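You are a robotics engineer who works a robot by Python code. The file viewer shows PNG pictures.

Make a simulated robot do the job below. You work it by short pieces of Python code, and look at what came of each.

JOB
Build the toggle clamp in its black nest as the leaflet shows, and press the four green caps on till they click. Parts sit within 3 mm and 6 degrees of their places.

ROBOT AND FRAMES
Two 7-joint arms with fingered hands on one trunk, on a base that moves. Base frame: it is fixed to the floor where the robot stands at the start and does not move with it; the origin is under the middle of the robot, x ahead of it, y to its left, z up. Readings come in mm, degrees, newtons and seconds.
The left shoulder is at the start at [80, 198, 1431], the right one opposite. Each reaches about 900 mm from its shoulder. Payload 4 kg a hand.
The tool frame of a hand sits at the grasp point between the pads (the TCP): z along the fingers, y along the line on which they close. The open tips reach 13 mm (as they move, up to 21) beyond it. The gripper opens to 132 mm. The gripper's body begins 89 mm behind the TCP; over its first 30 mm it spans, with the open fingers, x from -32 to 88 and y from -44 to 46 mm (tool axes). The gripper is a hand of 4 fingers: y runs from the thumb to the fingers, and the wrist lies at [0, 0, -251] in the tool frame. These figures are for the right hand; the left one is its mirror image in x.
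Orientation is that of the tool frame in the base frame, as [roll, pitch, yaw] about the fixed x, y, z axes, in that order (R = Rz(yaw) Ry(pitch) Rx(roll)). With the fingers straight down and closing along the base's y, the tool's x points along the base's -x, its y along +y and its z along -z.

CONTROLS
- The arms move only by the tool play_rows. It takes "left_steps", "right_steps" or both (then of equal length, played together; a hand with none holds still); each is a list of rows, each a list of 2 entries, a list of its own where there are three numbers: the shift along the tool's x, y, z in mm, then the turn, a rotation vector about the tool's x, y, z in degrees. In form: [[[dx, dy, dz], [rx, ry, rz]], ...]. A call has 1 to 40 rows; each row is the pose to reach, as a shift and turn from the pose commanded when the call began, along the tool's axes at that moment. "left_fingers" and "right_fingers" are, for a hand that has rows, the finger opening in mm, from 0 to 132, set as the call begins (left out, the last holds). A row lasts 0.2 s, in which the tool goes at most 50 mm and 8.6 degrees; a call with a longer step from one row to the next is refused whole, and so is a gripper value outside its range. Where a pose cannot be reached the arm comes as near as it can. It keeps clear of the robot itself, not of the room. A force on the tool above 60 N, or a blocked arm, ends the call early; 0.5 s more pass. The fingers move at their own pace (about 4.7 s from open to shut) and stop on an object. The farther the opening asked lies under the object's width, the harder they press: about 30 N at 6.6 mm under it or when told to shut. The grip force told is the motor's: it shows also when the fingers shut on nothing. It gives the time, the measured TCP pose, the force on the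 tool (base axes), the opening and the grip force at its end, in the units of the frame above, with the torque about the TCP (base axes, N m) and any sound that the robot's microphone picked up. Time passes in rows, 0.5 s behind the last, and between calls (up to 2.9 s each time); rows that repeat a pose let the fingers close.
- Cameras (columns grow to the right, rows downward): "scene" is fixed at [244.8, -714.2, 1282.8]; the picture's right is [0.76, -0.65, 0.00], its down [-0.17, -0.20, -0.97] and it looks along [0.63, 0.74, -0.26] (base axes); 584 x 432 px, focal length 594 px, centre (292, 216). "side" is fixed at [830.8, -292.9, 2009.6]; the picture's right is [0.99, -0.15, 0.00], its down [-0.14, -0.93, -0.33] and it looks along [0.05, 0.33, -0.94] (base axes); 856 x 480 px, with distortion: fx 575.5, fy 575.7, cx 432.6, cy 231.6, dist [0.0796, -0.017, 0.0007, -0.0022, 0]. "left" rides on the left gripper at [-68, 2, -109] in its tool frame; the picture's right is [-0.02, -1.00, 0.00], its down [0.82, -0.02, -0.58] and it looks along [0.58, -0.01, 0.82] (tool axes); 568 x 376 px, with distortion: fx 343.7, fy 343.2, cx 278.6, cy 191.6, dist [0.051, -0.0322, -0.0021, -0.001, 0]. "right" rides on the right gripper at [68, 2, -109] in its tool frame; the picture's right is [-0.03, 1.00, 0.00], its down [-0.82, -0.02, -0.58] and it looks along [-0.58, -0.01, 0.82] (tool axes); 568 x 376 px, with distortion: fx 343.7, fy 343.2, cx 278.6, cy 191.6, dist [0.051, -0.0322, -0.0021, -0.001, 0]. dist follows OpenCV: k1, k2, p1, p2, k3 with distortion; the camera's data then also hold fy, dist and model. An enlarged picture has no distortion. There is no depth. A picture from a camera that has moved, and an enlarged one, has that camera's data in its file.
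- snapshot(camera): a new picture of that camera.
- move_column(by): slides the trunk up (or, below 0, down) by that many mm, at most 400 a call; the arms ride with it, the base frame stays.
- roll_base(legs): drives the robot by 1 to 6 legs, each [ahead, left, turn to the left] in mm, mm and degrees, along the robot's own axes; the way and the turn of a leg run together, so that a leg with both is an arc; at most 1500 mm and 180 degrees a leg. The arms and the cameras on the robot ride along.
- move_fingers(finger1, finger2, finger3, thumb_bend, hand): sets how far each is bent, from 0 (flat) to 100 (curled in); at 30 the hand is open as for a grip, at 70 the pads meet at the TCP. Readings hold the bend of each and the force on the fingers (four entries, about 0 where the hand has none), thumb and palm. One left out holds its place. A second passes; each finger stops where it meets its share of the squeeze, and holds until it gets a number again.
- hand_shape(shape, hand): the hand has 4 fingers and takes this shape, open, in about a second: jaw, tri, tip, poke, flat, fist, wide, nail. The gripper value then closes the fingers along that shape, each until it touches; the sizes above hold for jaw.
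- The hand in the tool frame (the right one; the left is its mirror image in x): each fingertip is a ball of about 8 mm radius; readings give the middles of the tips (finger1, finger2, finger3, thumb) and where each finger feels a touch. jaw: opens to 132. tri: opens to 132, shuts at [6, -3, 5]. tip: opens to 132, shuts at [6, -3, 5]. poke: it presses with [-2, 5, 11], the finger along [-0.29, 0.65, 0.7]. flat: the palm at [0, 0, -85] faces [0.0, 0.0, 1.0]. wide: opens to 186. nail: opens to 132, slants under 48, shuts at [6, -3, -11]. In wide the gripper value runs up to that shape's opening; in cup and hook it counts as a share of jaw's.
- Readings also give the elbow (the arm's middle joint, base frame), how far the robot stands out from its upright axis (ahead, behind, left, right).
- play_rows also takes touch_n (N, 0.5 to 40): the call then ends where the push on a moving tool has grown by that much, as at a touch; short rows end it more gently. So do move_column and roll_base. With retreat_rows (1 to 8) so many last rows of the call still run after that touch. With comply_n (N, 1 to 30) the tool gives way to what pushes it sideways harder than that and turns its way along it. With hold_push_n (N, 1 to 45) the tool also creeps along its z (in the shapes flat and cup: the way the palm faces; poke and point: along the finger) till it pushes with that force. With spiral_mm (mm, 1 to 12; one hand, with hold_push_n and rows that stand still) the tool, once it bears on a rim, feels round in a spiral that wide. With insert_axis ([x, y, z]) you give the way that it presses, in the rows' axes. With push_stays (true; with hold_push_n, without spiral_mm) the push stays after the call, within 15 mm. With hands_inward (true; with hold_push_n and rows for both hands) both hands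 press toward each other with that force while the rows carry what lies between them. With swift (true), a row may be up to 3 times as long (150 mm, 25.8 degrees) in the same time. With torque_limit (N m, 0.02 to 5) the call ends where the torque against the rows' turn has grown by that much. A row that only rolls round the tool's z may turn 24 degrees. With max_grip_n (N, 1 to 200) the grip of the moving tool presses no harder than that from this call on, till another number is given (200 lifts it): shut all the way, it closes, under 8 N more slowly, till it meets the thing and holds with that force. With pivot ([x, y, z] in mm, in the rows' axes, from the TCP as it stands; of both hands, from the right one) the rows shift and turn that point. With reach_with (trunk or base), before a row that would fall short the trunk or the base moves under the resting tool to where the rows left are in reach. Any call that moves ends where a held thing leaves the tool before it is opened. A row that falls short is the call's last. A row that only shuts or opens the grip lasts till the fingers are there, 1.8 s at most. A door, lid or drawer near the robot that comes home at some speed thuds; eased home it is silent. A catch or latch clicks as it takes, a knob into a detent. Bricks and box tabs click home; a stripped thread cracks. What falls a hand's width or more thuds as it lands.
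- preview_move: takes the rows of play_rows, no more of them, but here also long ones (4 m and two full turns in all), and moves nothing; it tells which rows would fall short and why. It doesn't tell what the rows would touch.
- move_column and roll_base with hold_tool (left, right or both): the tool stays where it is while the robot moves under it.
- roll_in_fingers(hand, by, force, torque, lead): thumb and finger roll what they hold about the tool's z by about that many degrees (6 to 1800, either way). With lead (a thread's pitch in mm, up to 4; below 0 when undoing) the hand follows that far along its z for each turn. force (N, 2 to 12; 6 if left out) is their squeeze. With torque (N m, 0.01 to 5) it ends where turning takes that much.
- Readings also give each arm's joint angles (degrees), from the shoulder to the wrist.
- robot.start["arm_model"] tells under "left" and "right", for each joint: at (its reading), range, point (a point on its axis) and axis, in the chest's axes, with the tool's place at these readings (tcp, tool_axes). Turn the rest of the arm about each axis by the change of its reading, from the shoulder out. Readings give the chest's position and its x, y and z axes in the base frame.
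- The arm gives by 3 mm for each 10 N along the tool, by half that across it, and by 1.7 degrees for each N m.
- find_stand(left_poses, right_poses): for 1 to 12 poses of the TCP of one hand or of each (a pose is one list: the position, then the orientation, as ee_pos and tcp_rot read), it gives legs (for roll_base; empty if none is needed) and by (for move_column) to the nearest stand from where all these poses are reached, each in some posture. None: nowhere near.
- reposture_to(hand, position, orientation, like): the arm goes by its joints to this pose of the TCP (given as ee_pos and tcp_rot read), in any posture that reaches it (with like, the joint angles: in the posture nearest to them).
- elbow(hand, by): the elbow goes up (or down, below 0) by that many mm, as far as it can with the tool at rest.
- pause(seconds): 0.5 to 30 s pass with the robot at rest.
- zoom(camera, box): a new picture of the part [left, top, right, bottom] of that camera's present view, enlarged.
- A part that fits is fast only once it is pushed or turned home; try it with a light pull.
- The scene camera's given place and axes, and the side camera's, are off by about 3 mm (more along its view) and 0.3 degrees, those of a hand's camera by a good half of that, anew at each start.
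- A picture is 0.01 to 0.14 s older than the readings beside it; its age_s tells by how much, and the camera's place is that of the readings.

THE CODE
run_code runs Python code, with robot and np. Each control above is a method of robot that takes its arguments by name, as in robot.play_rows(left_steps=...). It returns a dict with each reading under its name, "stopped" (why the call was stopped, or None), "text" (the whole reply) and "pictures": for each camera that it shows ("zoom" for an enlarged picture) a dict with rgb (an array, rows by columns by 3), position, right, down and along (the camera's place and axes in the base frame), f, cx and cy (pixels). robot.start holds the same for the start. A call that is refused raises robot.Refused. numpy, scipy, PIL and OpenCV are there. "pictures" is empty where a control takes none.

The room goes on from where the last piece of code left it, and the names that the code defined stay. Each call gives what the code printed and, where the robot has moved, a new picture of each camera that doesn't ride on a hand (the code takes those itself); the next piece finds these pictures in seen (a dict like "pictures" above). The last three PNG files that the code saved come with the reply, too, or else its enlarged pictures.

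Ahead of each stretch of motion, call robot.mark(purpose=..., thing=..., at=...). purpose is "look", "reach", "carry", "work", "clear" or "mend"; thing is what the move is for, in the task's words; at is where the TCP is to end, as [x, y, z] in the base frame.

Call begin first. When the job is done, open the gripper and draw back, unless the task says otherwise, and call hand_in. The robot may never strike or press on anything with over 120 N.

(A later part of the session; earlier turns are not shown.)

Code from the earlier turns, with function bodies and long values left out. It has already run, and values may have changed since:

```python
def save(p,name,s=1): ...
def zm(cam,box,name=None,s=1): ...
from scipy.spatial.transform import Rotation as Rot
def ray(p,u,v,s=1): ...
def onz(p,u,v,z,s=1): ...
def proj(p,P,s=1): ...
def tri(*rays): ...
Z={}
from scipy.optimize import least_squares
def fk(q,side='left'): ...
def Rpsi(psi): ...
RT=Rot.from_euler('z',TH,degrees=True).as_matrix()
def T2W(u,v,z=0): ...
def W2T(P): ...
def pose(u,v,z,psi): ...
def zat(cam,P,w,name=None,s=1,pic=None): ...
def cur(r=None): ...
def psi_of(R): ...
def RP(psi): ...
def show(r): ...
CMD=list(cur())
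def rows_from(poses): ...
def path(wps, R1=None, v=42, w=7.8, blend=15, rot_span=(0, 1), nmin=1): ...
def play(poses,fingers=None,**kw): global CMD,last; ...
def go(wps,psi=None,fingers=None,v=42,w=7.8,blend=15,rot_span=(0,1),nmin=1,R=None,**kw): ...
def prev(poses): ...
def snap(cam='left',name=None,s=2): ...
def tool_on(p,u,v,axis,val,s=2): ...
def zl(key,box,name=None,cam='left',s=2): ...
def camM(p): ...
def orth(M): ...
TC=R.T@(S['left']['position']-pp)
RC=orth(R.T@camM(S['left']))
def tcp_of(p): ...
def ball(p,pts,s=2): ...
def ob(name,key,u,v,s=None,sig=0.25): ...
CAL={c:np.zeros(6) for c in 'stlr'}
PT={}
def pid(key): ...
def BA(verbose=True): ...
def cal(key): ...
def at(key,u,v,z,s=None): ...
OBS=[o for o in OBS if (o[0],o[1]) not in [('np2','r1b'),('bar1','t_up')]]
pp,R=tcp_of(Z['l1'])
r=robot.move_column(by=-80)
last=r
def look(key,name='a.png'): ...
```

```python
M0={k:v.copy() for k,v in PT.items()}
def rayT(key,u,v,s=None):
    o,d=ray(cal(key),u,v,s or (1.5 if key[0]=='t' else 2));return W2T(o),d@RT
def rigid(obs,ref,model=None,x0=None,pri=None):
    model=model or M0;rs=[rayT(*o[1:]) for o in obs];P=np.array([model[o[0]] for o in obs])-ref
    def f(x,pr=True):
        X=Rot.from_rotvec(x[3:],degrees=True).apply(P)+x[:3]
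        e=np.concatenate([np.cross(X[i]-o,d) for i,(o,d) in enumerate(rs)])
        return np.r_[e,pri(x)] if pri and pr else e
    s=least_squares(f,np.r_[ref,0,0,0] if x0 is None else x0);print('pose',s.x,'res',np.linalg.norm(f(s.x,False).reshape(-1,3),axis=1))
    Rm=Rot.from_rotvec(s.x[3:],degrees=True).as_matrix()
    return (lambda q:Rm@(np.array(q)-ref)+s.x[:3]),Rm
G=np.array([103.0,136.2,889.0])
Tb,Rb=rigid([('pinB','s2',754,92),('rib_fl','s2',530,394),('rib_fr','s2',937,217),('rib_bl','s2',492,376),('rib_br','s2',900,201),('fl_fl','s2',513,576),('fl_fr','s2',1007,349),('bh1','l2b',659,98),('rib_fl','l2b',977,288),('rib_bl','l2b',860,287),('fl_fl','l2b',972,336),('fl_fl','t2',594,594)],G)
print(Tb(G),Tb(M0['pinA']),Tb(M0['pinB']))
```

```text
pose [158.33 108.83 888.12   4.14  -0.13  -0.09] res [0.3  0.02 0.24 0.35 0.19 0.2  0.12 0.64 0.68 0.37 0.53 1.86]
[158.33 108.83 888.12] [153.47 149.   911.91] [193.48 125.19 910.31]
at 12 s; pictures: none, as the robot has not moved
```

```python
Tb,Rb=rigid([('pinB','s2',754,92),('rib_fl','s2',530,394),('rib_fr','s2',937,217),('rib_bl','s2',492,376),('rib_br','s2',900,201),('fl_fl','s2',513,576),('fl_fr','s2',1007,349),('bh1','l2b',659,98),('rib_fl','l2b',977,288),('rib_bl','l2b',860,287),('fl_fl','l2b',972,336)],G)
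def mark(purpose,thing,at): robot.mark(purpose=purpose,thing=thing,at=[float(x) for x in T2W(*at)])
def RTilt(rv,psi): return RT@Rot.from_rotvec(rv,degrees=True).as_matrix()@RT.T@RP(psi)
mark('reach','base bracket with the two pins',(158.3,108.5,893))
r=go([(158.5,104.5,935),(158.5,105.3,918)],R=RTilt([3,0,0],0),fingers=16,blend=4,v=25)
look('l3');zl('l3a',[130,10,410,196],'b.png');zl('s3',[175,295,275,370],'c.png','scene');
```

```text
pose [158.47 108.73 887.97   3.44  -0.22   0.21] res [0.03 0.25 0.16 0.32 0.16 0.29 0.15 0.32 0.5  0.2  0.16]
t 14.1 T [157.18 106.44 918.4 ] psi -0.10 tilt [-0.29  2.9 ] F [ 0.5  -0.06  0.2 ] M [-0.02  0.01 -0.01] gap 15.9 grip 0.1 stop None
  tips [[-17.9, 15.5, 5.6], [17.5, 14.5, 5.2], [17.6, -15.1, 5.5], [-18.2, -16.4, 5.6]] ff [0.1, 0.0, 0.0, 0.0, 0.0, 0.1] q [97.2, -39.1, 66.1, 84.7, 57.3, -141.4, 2.1]
   ["left joints allow a turn about the tool's z of: [190.0, -180.0]"]
  cmd [158.5 105.3 918. ] -0.00
tcp [158.44 105.55 917.58] psi 0.16 tilt [-0.36  2.81] cmd [158.5 105.3 918. ]
at 14 s; pictures: scene, side, a.png, b.png, c.png
```

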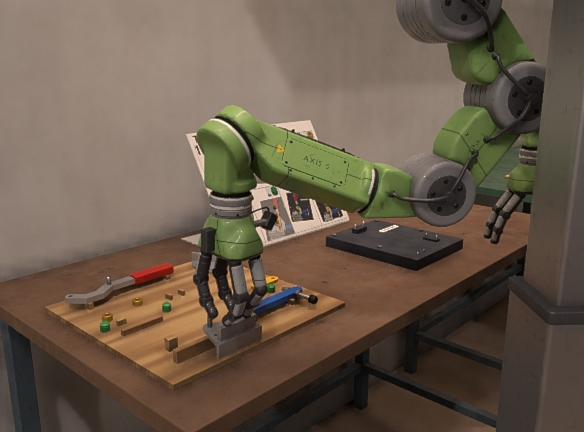

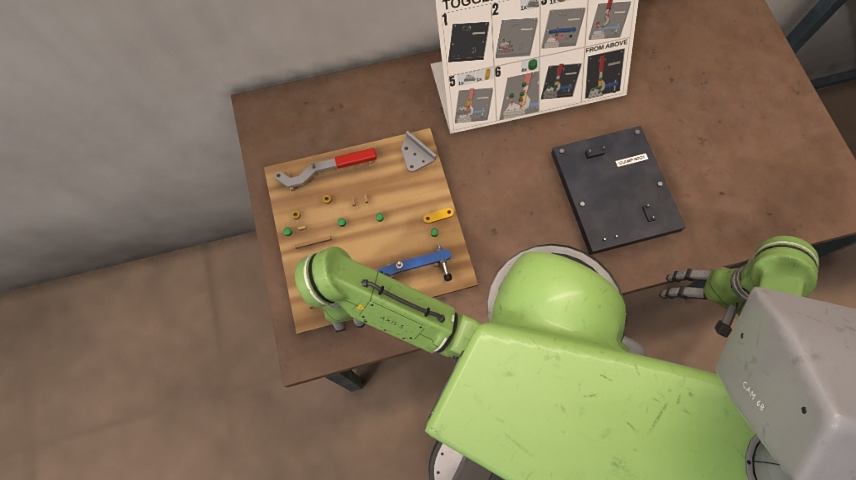

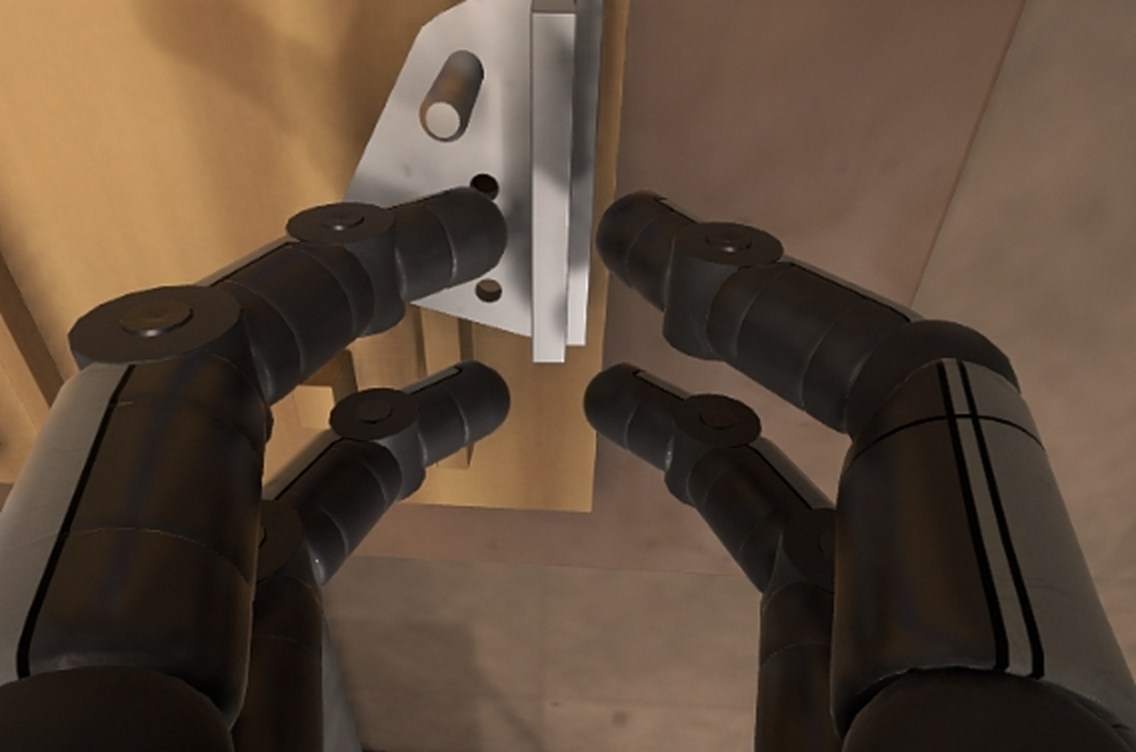

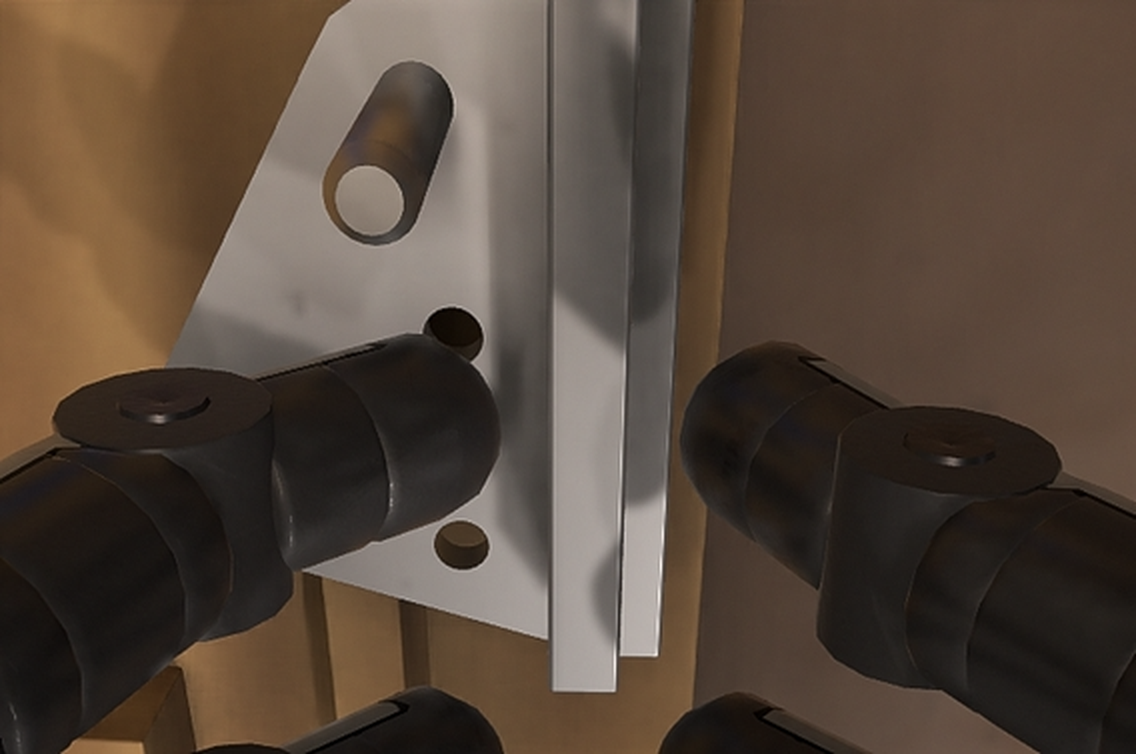

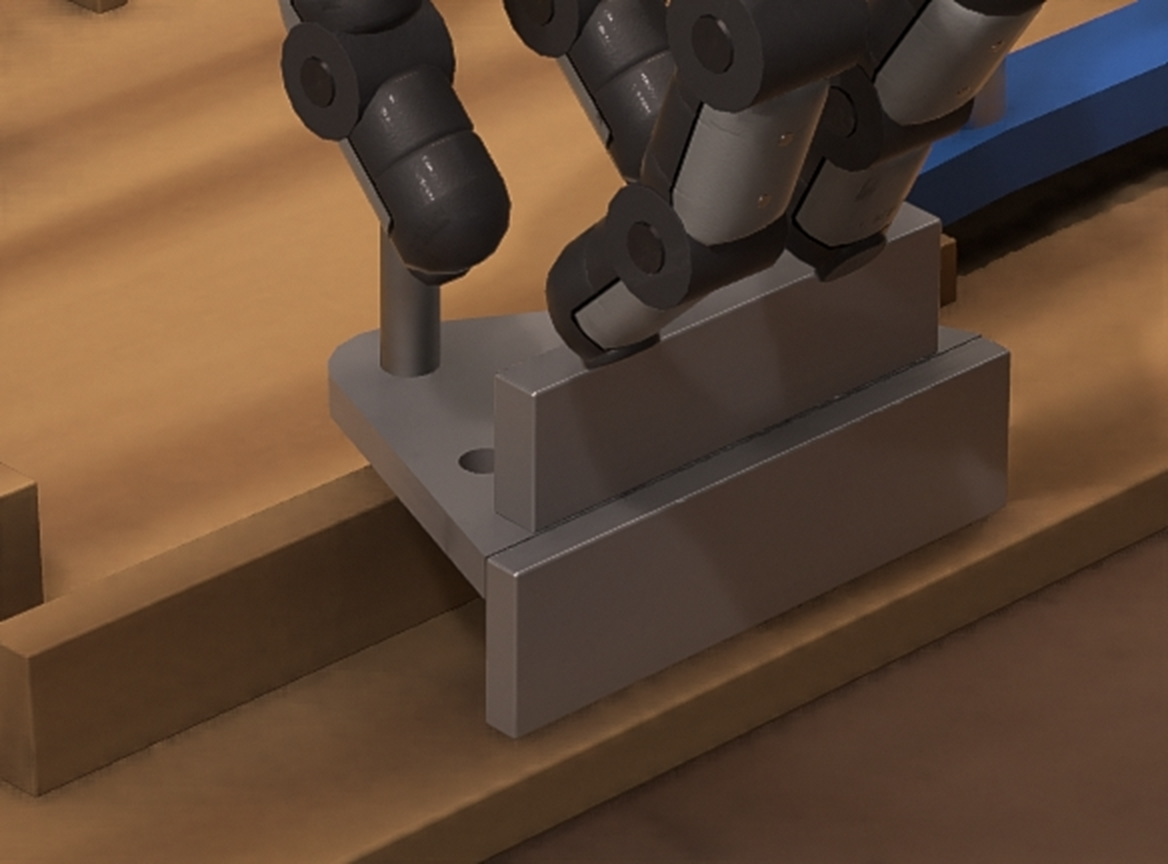

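```python
Tb,Rb=rigid([('rib_fl','s3',533,394),('rib_fr','s3',940,217),('rib_bl','s3',495,376),('fl_fl','s3',516,576),('fl_fr','s3',1010,349),('bh1','l3a',461.5,545),('pinB','l3a',369,200),('rib_fl','l3a',616,692),('rib_bl','l3a',551,691),('fl_fl','l3a',659,657),('rib_fr','l3',576,13),('rib_br','l3',530,12)],G)
g=Tb([102.8,136.2,893.6]);print(g)
r=go([g+[0,-0.1,0]],R=RTilt([3.4,0,0],0),v=8,touch_n=4)
look('l4');zl('s4',[175,295,275,370],'c.png','scene');
```

```text
pose [158.87 107.68 887.9    3.58  -0.36  -0.02] res [0.86 0.8  0.88 0.87 0.93 0.73 0.75 0.78 0.71 0.63 0.64 0.2 ]
[158.64 107.39 892.49]
t 15.6 T [157.21 106.74 892.5 ] psi 0.10 tilt [-0.21  3.5 ] F [-0.45 -0.45 -0.1 ] M [-0.01 -0.01  0.  ] gap 15.9 grip 0.1 stop None
  tips [[-17.9, 15.5, 5.6], [17.5, 14.5, 5.2], [17.6, -15.1, 5.5], [-18.2, -16.4, 5.6]] ff [0.1, 0.1, 0.0, 0.1, 0.1, 0.0] q [97.4, -36.9, 60.5, 85.2, 53.5, -135.4, -2.4]
   ["left joints allow a turn about the tool's z of: [190.0, -180.0]"]
  cmd [158.64 107.29 892.49] -0.00
tcp [156.48 107.17 891.3 ] psi 0.18 tilt [-0.25  3.39] cmd [158.64 107.29 892.49]
at 16 s; pictures: scene, side, a.png, c.png
```

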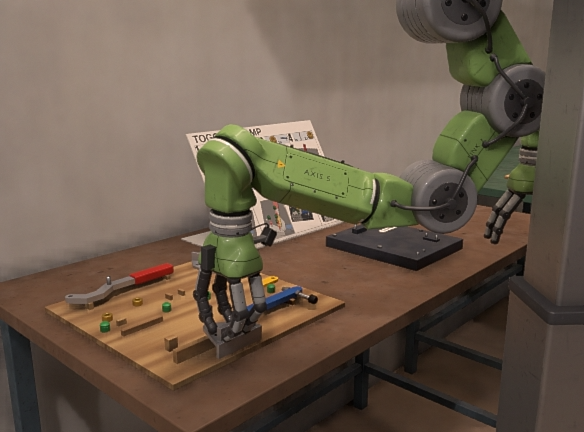

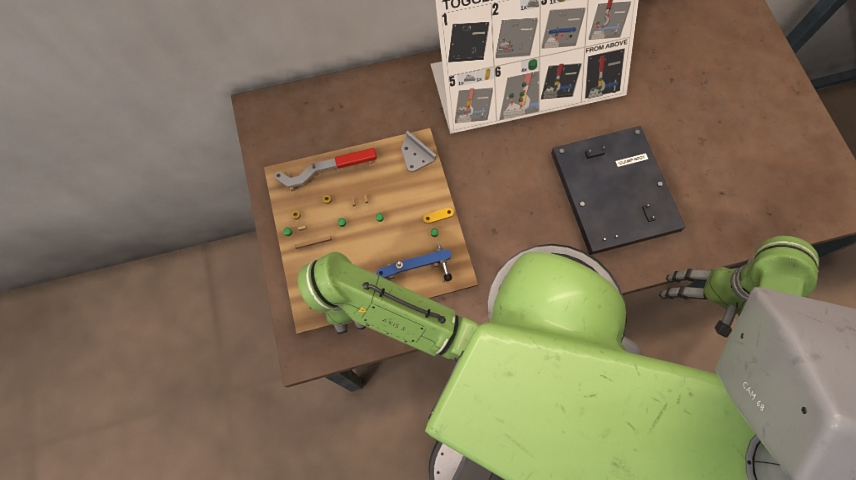

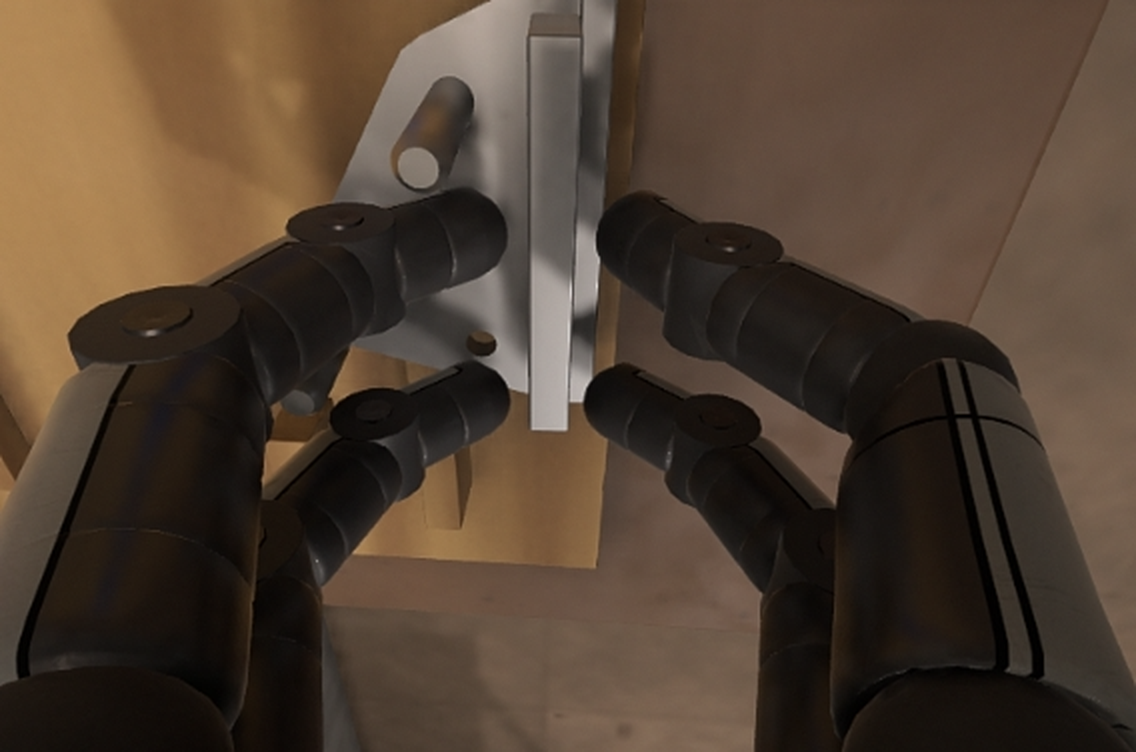

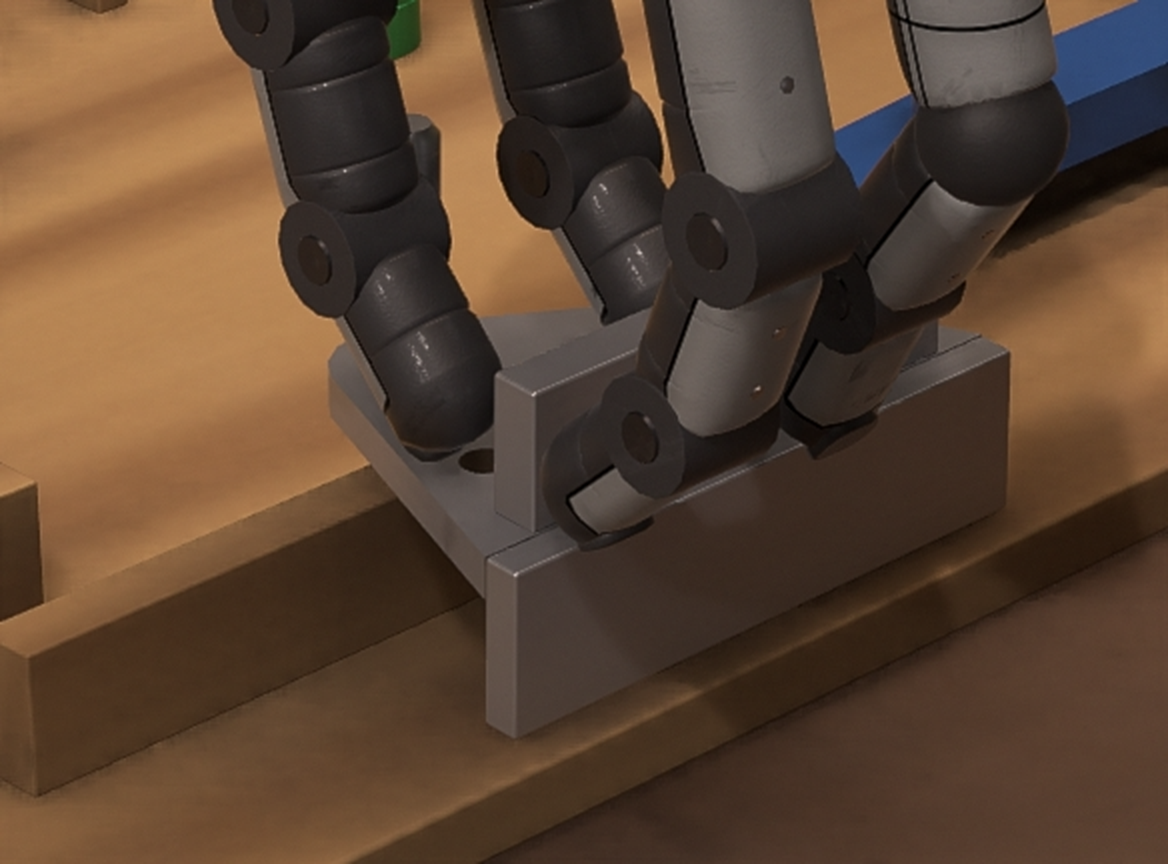

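```python
FL=np.diag([-1.,1,-1])  # tool -> "hand" frame H: X toward the camera side, Y fingers, Z up (= table axes at psi 0)
def rayH(key,u,v,s=2):
    p=Z[key];o,d=ray(p,u,v,s);dc=orth(camM(p)).T@d;c=CAL['l']
    return FL@(TC+RC@c[:3]),FL@RC@Rot.from_rotvec(c[3:],degrees=True).apply(dc)
def rigidH(obs,ref,model=None,x0=None,pri=None):
    global rayT
    keep=rayT;rayT=rayH
    try: return rigid(obs,ref,model,np.zeros(6) if x0 is None else x0,pri)
    finally: rayT=keep
Th,Rh=rigidH([('pinB','l4',418,168),('pinA','l4',298,402),('rib_fr','l4',581,37),('rib_br','l4',527,35),('rib_fl','l4',568,431),('rib_bl','l4',531,430),('bh1','l4',481.5,343)],G)
for n in ['rib_fl','rib_bl','pinA','pinB']: print(n,Th(M0[n]))
```

```text
pose [ 1.01 -0.16 -5.69 -0.28 -0.21  0.02] res [0.04 0.15 0.14 0.23 0.31 0.03 0.21]
rib_fl [-21.35  -3.82  -0.33]
rib_bl [-21.43   3.33  -0.37]
pinA [-3.96 41.72 14.92]
pinB [36.09 17.94 15.22]
at 16 s; pictures: none, as the robot has not moved
```

```python
def hold(n=1,fingers=None,**kw): return play([tuple(CMD)]*n,fingers,**kw)
def here(): return W2T(CMD[0])
r=hold(2,0)
if r['left_finger_gap']>3 and r['left_grasp_force']>10:
    mark('carry','base bracket with the two pins',(711.7,100.9,890.5))
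    r=go([here()+[0,0,50]],0,v=16,rot_span=(0.3,1))
look('l5');zl('s5',[165,260,285,350],'c.png','scene');
```

```text
t 17.6 T [157.57 107.2  892.3 ] psi 0.10 tilt [-0.31  3.5 ] F [-0.43  0.65 -0.6 ] M [-0.05  0.02 -0.02] gap 5.4 grip 29.8 stop None
  tips [[-18.0, 9.0, 3.6], [17.4, 8.1, 3.4], [18.3, -8.8, 4.6], [-18.3, -8.7, 3.7]] ff [26.6, 26.8, 26.3, 0.0, 27.0, 0.1] q [97.3, -37.0, 60.4, 85.4, 53.3, -135.2, -2.4]
   ['left_mean force: [-0.11, -0.13, 0.03]', 'left_touch: [[-17.9, 4.1, 3.3], [18.3, 3.9, 3.5], [18.3, -3.9, 4.6], [-18.3, -3.6, 3.6]]', 'right_mean force: [0.01, 0.16, -0.06]', "left joints allow a turn about the tool's z of: [190.0, -180.0]"]
  cmd [158.64 107.29 892.49] -0.00
t 19.5 T [157.55 108.81 942.8 ] psi -0.10 tilt [-0.2  0.1] F [-0.05 -0.4  -3.4 ] M [-0.02  0.08 -0.01] gap 5.4 grip 30.2 stop None
  tips [[-18.0, 9.0, 3.6], [17.4, 8.1, 3.4], [18.3, -8.8, 4.6], [-18.3, -8.7, 3.7]] ff [26.7, 26.8, 26.3, 0.0, 27.0, 0.1] q [95.1, -41.1, 75.4, 78.9, 60.6, -148.6, 9.0]
   ['left_touch: [[-18.2, 4.5, 3.8], [17.4, 3.6, 3.3], [17.5, -3.4, 4.5], [-17.8, -4.4, 3.7]]', "left joints allow a turn about the tool's z of: [190.0, -170.0]"]
  cmd [158.64 107.29 942.49] -0.00
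tcp [158.42 107.63 942.65] psi 0.20 tilt [-0.29  0.01] cmd [158.64 107.29 942.49]
at 20 s; pictures: scene, side, a.png, c.png
```

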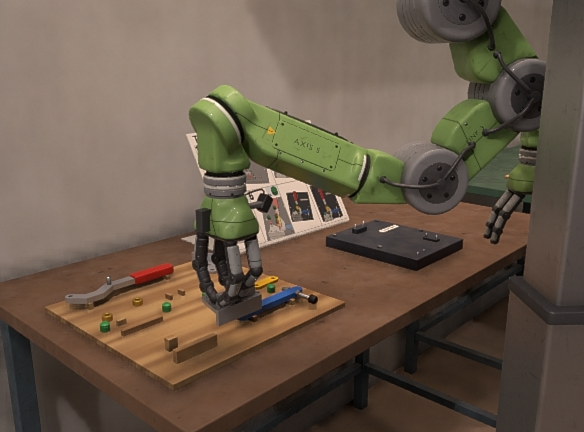

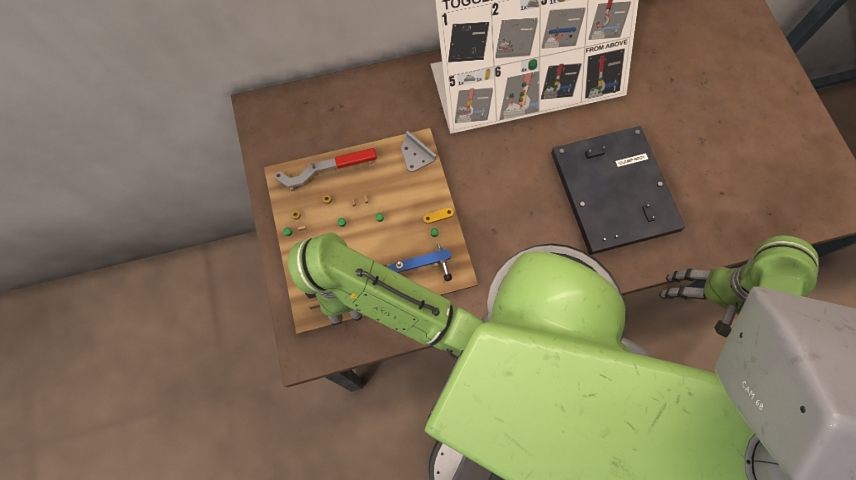

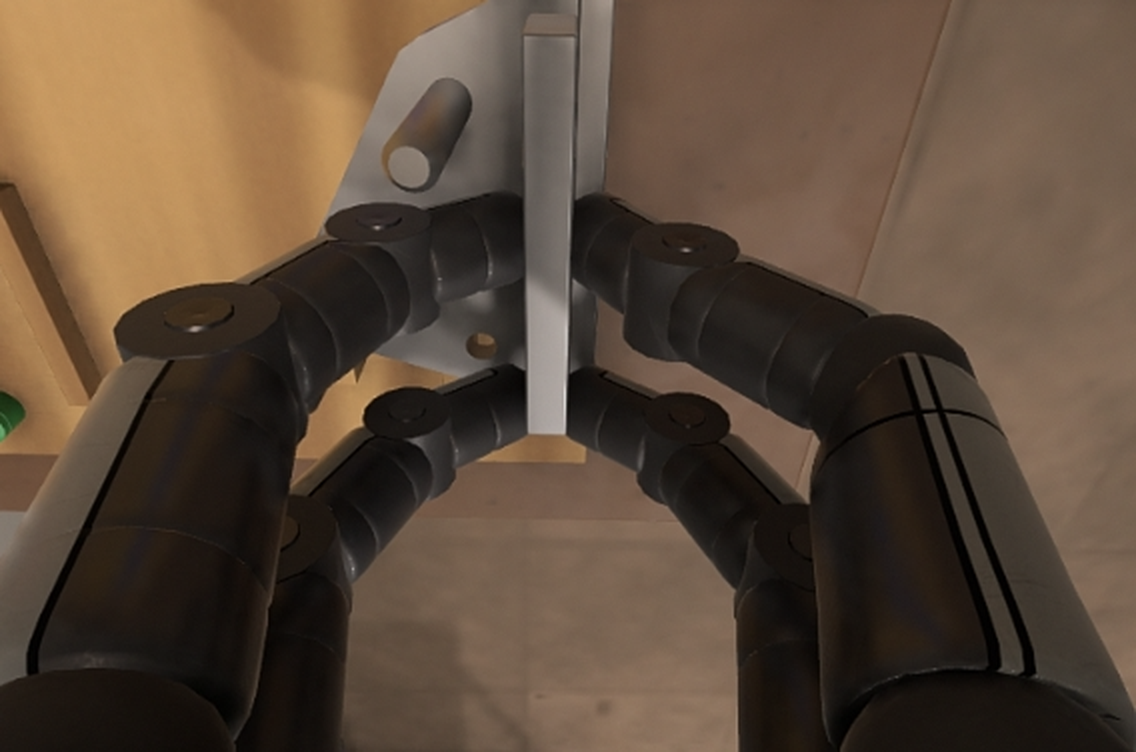

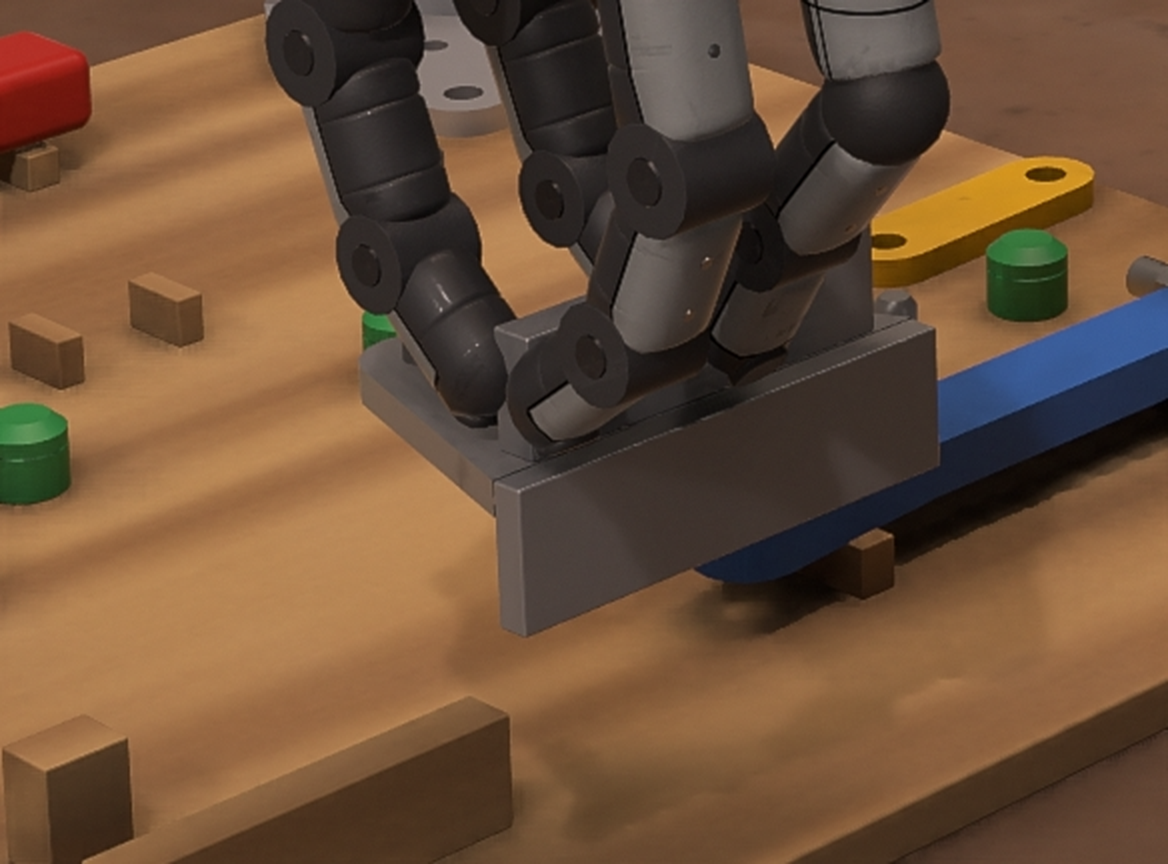

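```python
zl('l5a',[110,0,450,226],'a.png')
Th,Rh=rigidH([('pinB','l5',408,167),('rib_fr','l5',576,36),('rib_br','l5',523,34),('rib_fl','l5',565,434),('rib_bl','l5',528,433),('bh1','l5',481,346)],G)
ps=path([(200,135,962),(290,185,965),(400,205,965),(560,170,960),(711.7,100,940),(711.7,100,913)],RP(0),blend=25);print(len(ps));prev(ps)
```

```text
pose [ 1.27  0.3  -4.29 -1.39  0.06  0.2 ] res [0.13 0.13 0.05 0.16 0.12 0.09]
17
left hand would fall short: row 7, 8, 9, 10, 11, 12, 13, 14, 15, 16, 17 (row 7: the arm would meet the robot's body; short by 39.0 mm and 0.0 degrees; another posture of the arm reaches the last pose; with reach_with the robot looks for a place from which the rows are in reach)
left fingertips at the last pose, as now bent (base frame): [[1271.0, 33.0, 907.0], [1235.0, 28.0, 908.0], [1237.0, 11.0, 908.0], [1273.0, 16.0, 907.0]]
at 20 s; pictures: scene, side, a.png
```

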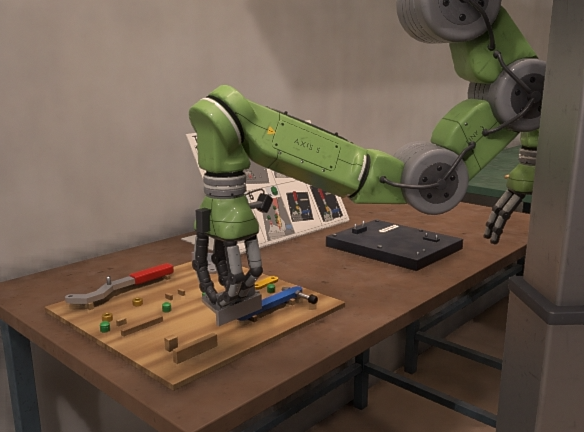

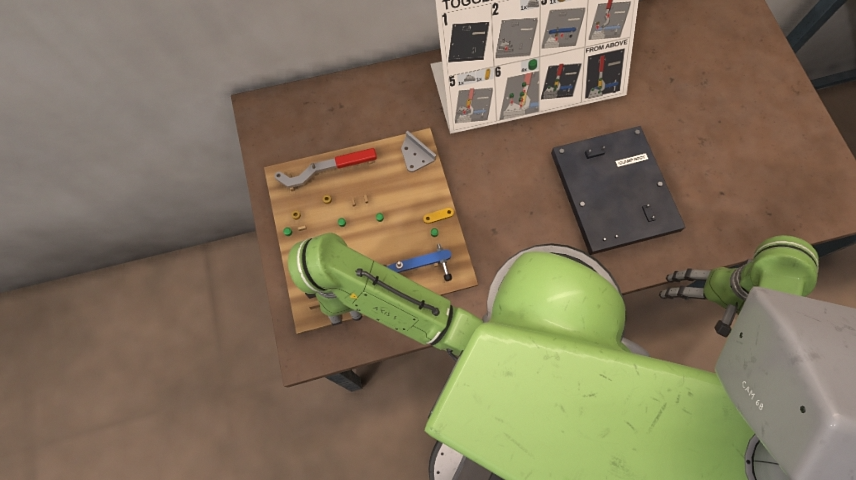

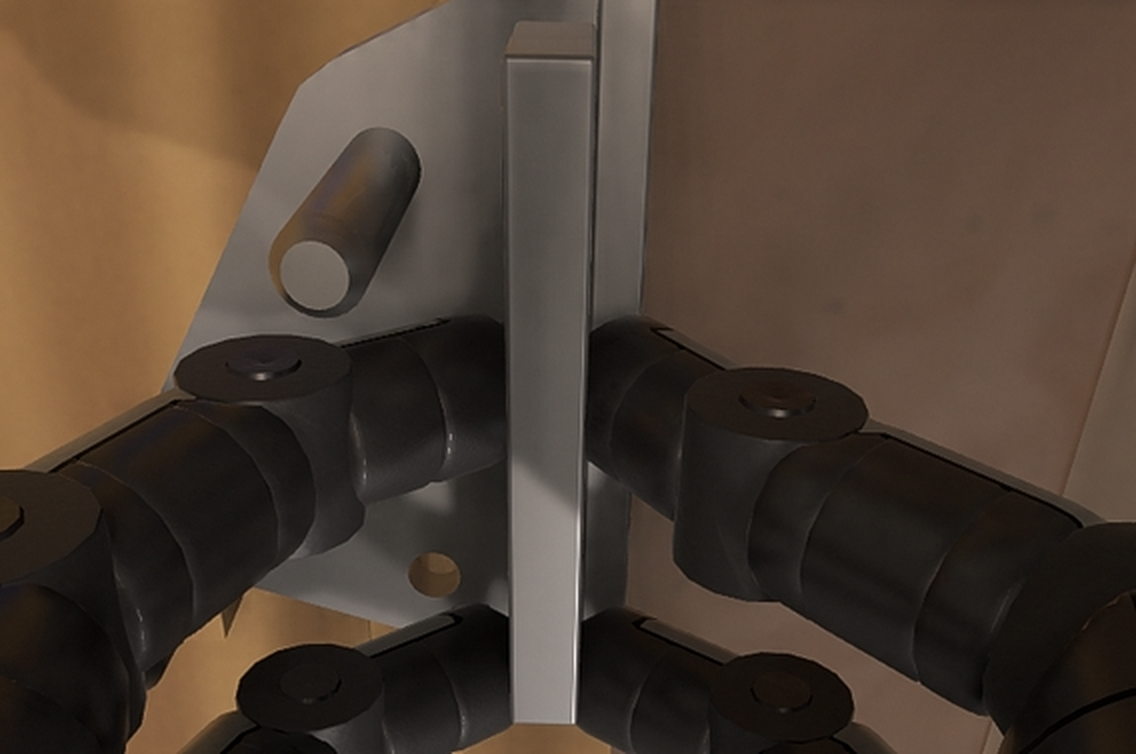

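```python
SH=np.array([398,-85.])
def arc(a,b,rmid,z0,z1=None,n=6):
    z1=z0 if z1 is None else z1
    A=np.array(a[:2])-SH;B=np.array(b[:2])-SH;ra,rb=np.linalg.norm(A),np.linalg.norm(B);ta,tb=np.arctan2(A[1],A[0]),np.arctan2(B[1],B[0]);out=[]
    for s in np.linspace(0,1,n+1)[1:-1]:
        rr=ra+(rb-ra)*s+max(0,rmid-(ra+rb)/2)*4*s*(1-s);t=ta+(tb-ta)*s;out.append((*(SH+rr*np.array([np.cos(t),np.sin(t)])),z0+(z1-z0)*s))
    return out
for rm in [330,360,390,420]:
    ps=path(arc(here(),(711.7,100),rm,962,945)+[(711.7,100,940),(711.7,100,912)],RP(0),blend=15);print(rm,len(ps));prev(ps)
```

```text
330 18
every row is in reach
left fingertips at the last pose, as now bent (base frame): [[1271.0, 33.0, 906.0], [1235.0, 28.0, 907.0], [1237.0, 11.0, 907.0], [1273.0, 16.0, 906.0]]
360 19
every row is in reach
left fingertips at the last pose, as now bent (base frame): [[1271.0, 33.0, 906.0], [1235.0, 28.0, 907.0], [1237.0, 11.0, 907.0], [1273.0, 16.0, 906.0]]
390 20
every row is in reach
left fingertips at the last pose, as now bent (base frame): [[1271.0, 33.0, 906.0], [1235.0, 28.0, 907.0], [1237.0, 11.0, 907.0], [1273.0, 16.0, 906.0]]
420 21
every row is in reach
left fingertips at the last pose, as now bent (base frame): [[1271.0, 33.0, 906.0], [1235.0, 28.0, 907.0], [1237.0, 11.0, 907.0], [1273.0, 16.0, 906.0]]
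at 20 s; pictures: scene, side
```

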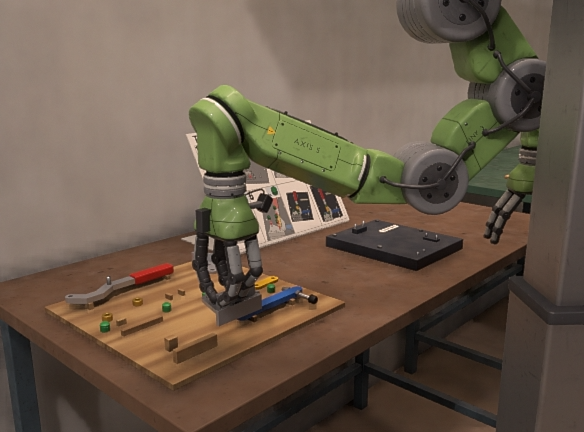

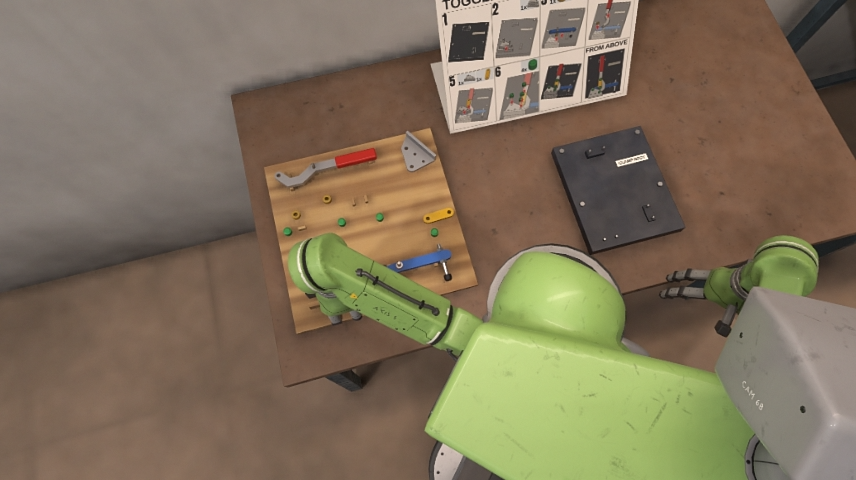

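```python
r=go([(175,130,957)]+arc(here(),(711.5,96),340,962,945)+[(711.5,96,935),(711.5,97,905)],R=RTilt([1.4,0,0],-0.2),blend=12)
look('l6');zl('s6',[330,200,430,275],'b.png','scene');zl('t6',[550,180,692,260],'c.png','side',1.5);
```

```text
t 23.1 T [590.89 208.57 947.6 ] psi 0.00 tilt [-0.1  1. ] F [-0.5   0.06 -2.6 ] M [-0.03  0.03  0.01] gap 5.4 grip 30.2 stop stopped in row 15 (right hand): the arm was blocked; the commanded pose is now the measured one
  tips [[-18.0, 9.0, 3.6], [17.4, 8.1, 3.4], [18.3, -8.8, 4.6], [-18.3, -8.7, 3.7]] ff [26.9, 27.0, 26.6, 0.1, 27.1, 0.0] q [9.9, -40.9, 91.9, 56.3, 50.0, -135.4, 84.0]
   ['left_touch: [[-18.0, 4.2, 4.0], [17.4, 4.3, 3.4], [18.5, -4.6, 3.9], [-18.3, -4.0, 4.3]]', "left joints allow a turn about the tool's z of: [280.0, 0.0]", 'the left upper arm leant on something, up to 68 N', 'hardest press of base, trunk or arm so far: 46 N', 'stops so far: 1', 'stopped in row 15 (right hand): the arm was blocked; the commanded pose is now the measured one']
  cmd [590.89 208.57 947.6 ] 0.00
tcp [590.77 209.41 947.15] psi 0.24 tilt [-0.14  0.96] cmd [590.89 208.57 947.6 ]
at 23 s; hardest press of base, trunk or arm so far: 46 N; pictures: scene, side, a.png, b.png, c.png
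```

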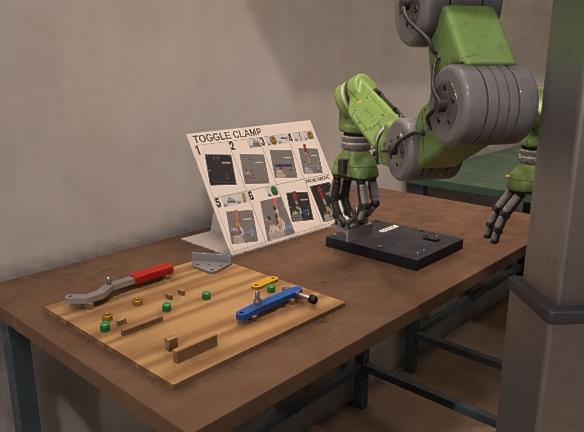

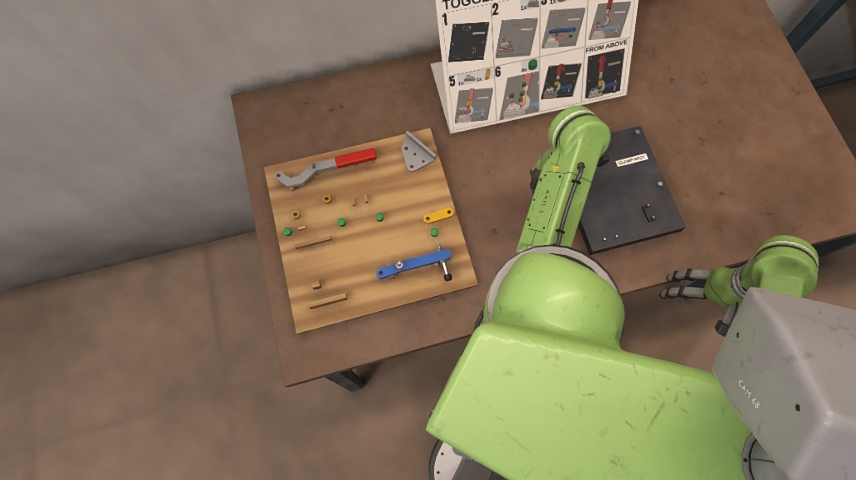

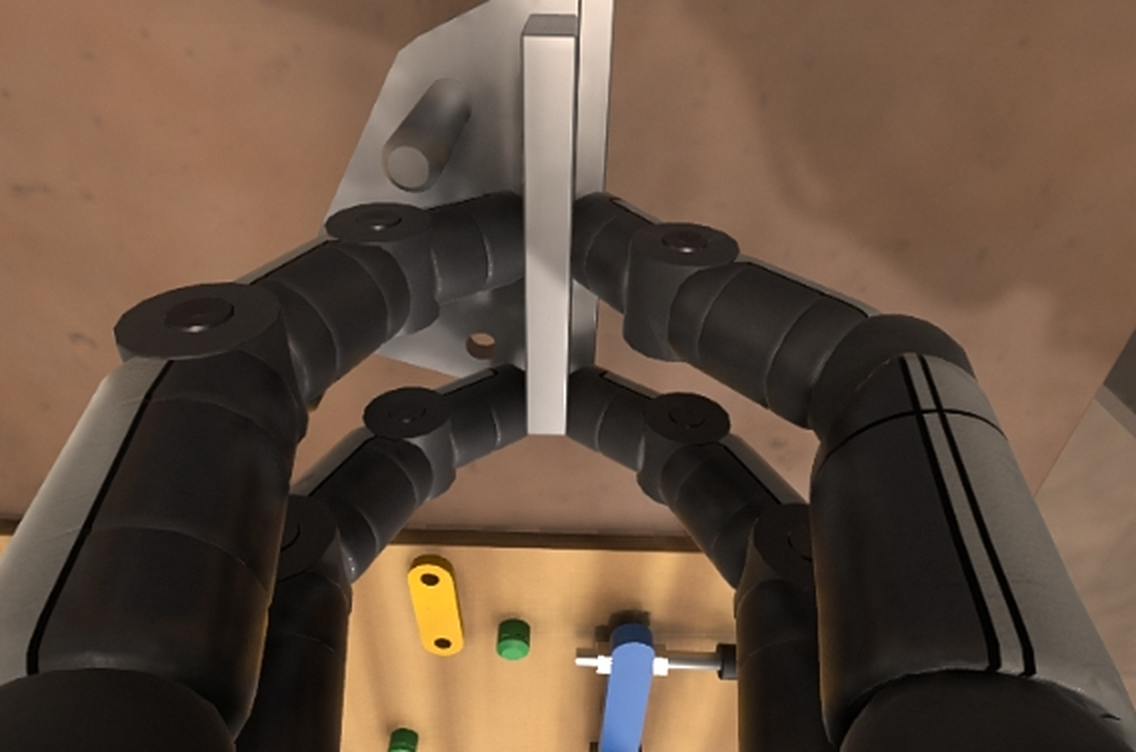

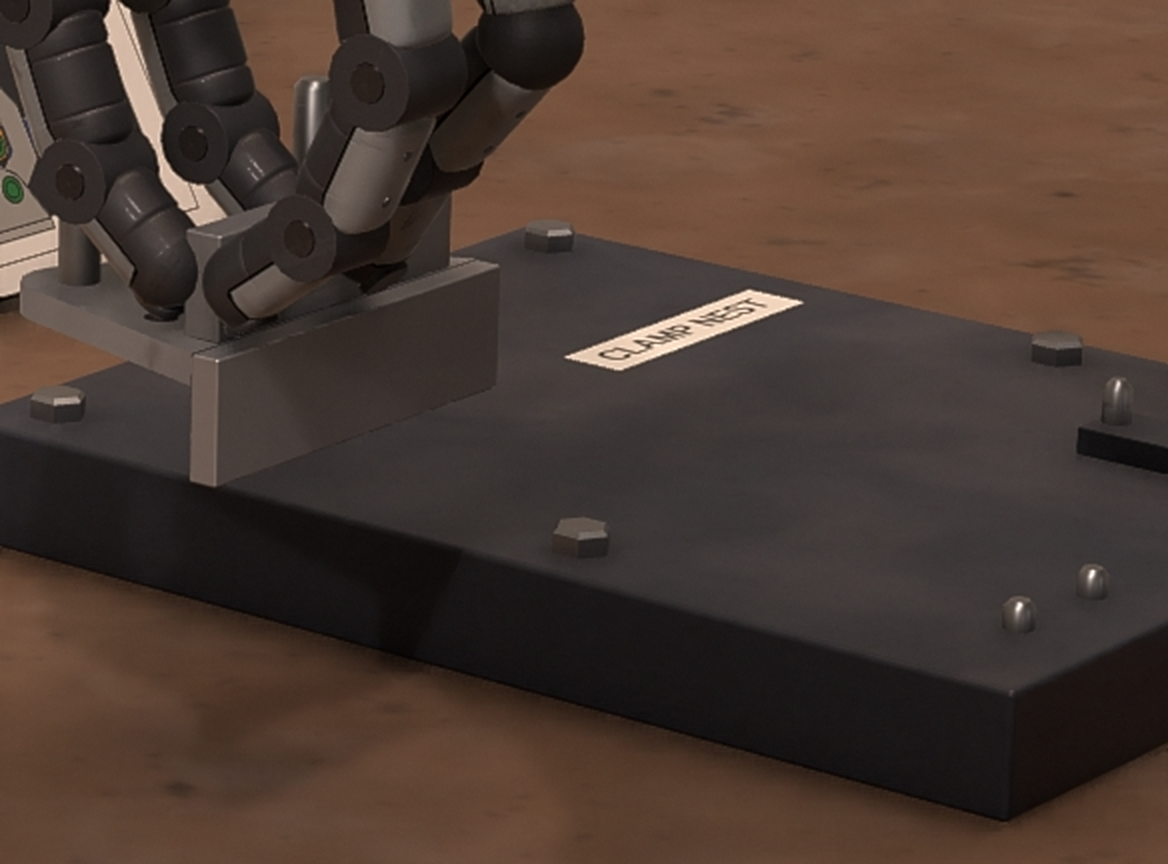

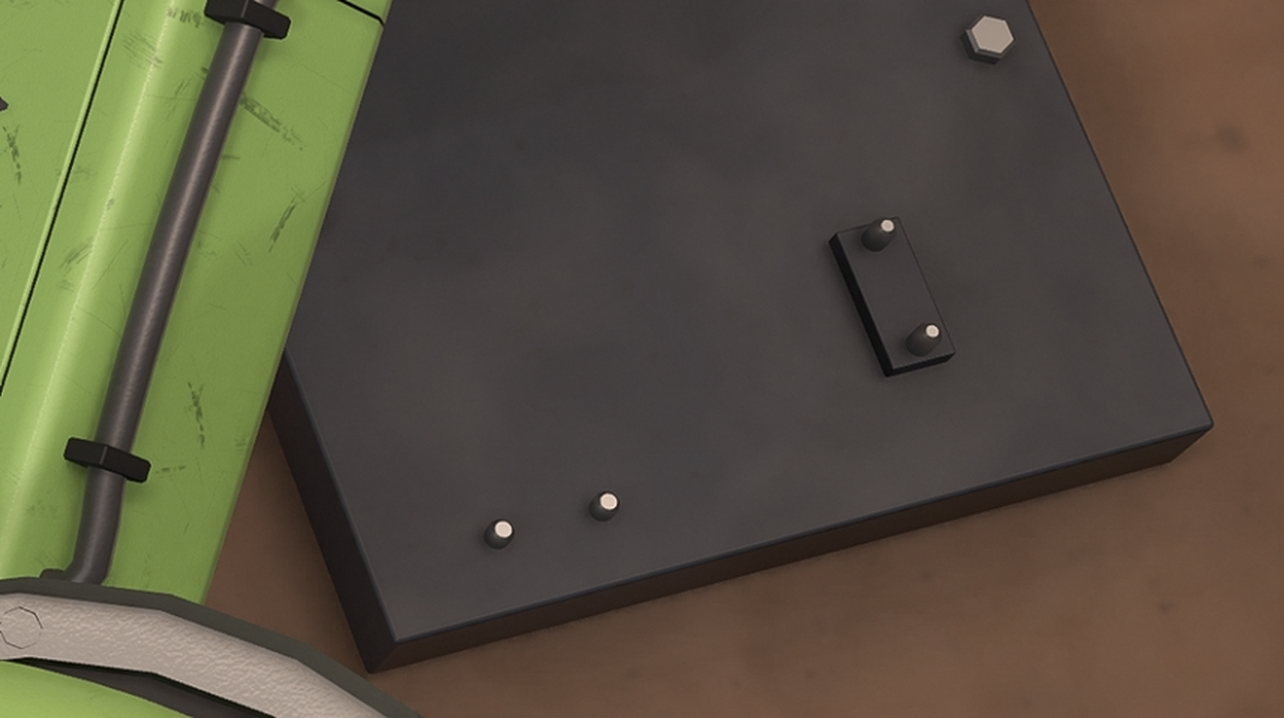

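```python
print(last['text'])
zm('scene',[340,0,584,250],'a.png',2);
```

```text
time: 23.1
left_ee_pos: [1123.0, 116.1, 947.6]
left_tcp_rot: [179.0, -0.1, -173.4]
left_contact_force: [-0.5, 0.0, -2.6]
left_torque: [-0.03, 0.03, 0.01]
left_finger_gap: 5.4
left_grasp_force: 30.2
left_shape: jaw
left_bend: [70.0, 70.0, 70.0, 68.0]
left_finger forces: [26.9, 27.0, 26.6, 0.1, 27.1, 0.0]
left_fingertips: [[-18.0, 9.0, 3.6], [17.4, 8.1, 3.4], [18.3, -8.8, 4.6], [-18.3, -8.7, 3.7]]
left_touch: [[-18.0, 4.2, 4.0], [17.4, 4.3, 3.4], [18.5, -4.6, 3.9], [-18.3, -4.0, 4.3]]
left_joint angles: [9.9, -40.9, 91.9, 56.3, 50.0, -135.4, 84.0]
left_elbow: [987.4, -157.0, 1144.4]
right_ee_pos: [1378.4, -135.1, 922.7]
right_tcp_rot: [-179.9, 0.1, -126.7]
right_contact_force: [-0.1, 0.2, -0.6]
right_torque: [-0.03, 0.0, 0.01]
right_finger_gap: 131.9
right_grasp_force: 0.1
right_shape: jaw
right_bend: [30.0, 30.0, 30.0, 30.0]
right_finger forces: [0.1, 0.0, 0.1, 0.0, 0.0, 0.0]
right_fingertips: [[18.2, 74.8, 5.1], [-17.5, 73.4, 4.9], [-18.4, -73.4, 4.8], [18.3, -73.7, 4.8]]
right_joint angles: [-19.3, -34.4, 64.2, 84.6, 63.5, -152.1, -7.2]
right_elbow: [1287.7, -417.2, 1082.1]
left joints allow a turn about the tool's z of: [280.0, 0.0]
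the left upper arm leant on something, up to 68 N
trunk travel left (down, up): [-757.0, 83.0]
robot x, y, heading: [1077.0, -381.9, 53.0]
stands out: [498.0, 275.0, 319.0, 298.0]
chest position: [1077.0, -377.4, 1347.5]
chest axes: [[0.6003, 0.7998, -0.0016], [-0.7998, 0.6003, -0.0009], [0.0002, 0.0018, 1.0]]
hardest press of base, trunk or arm so far: 46 N
stops so far: 1
stopped in row 15 (right hand): the arm was blocked; the commanded pose is now the measured one
at 23 s; hardest press of base, trunk or arm so far: 46 N; pictures: a.png
```

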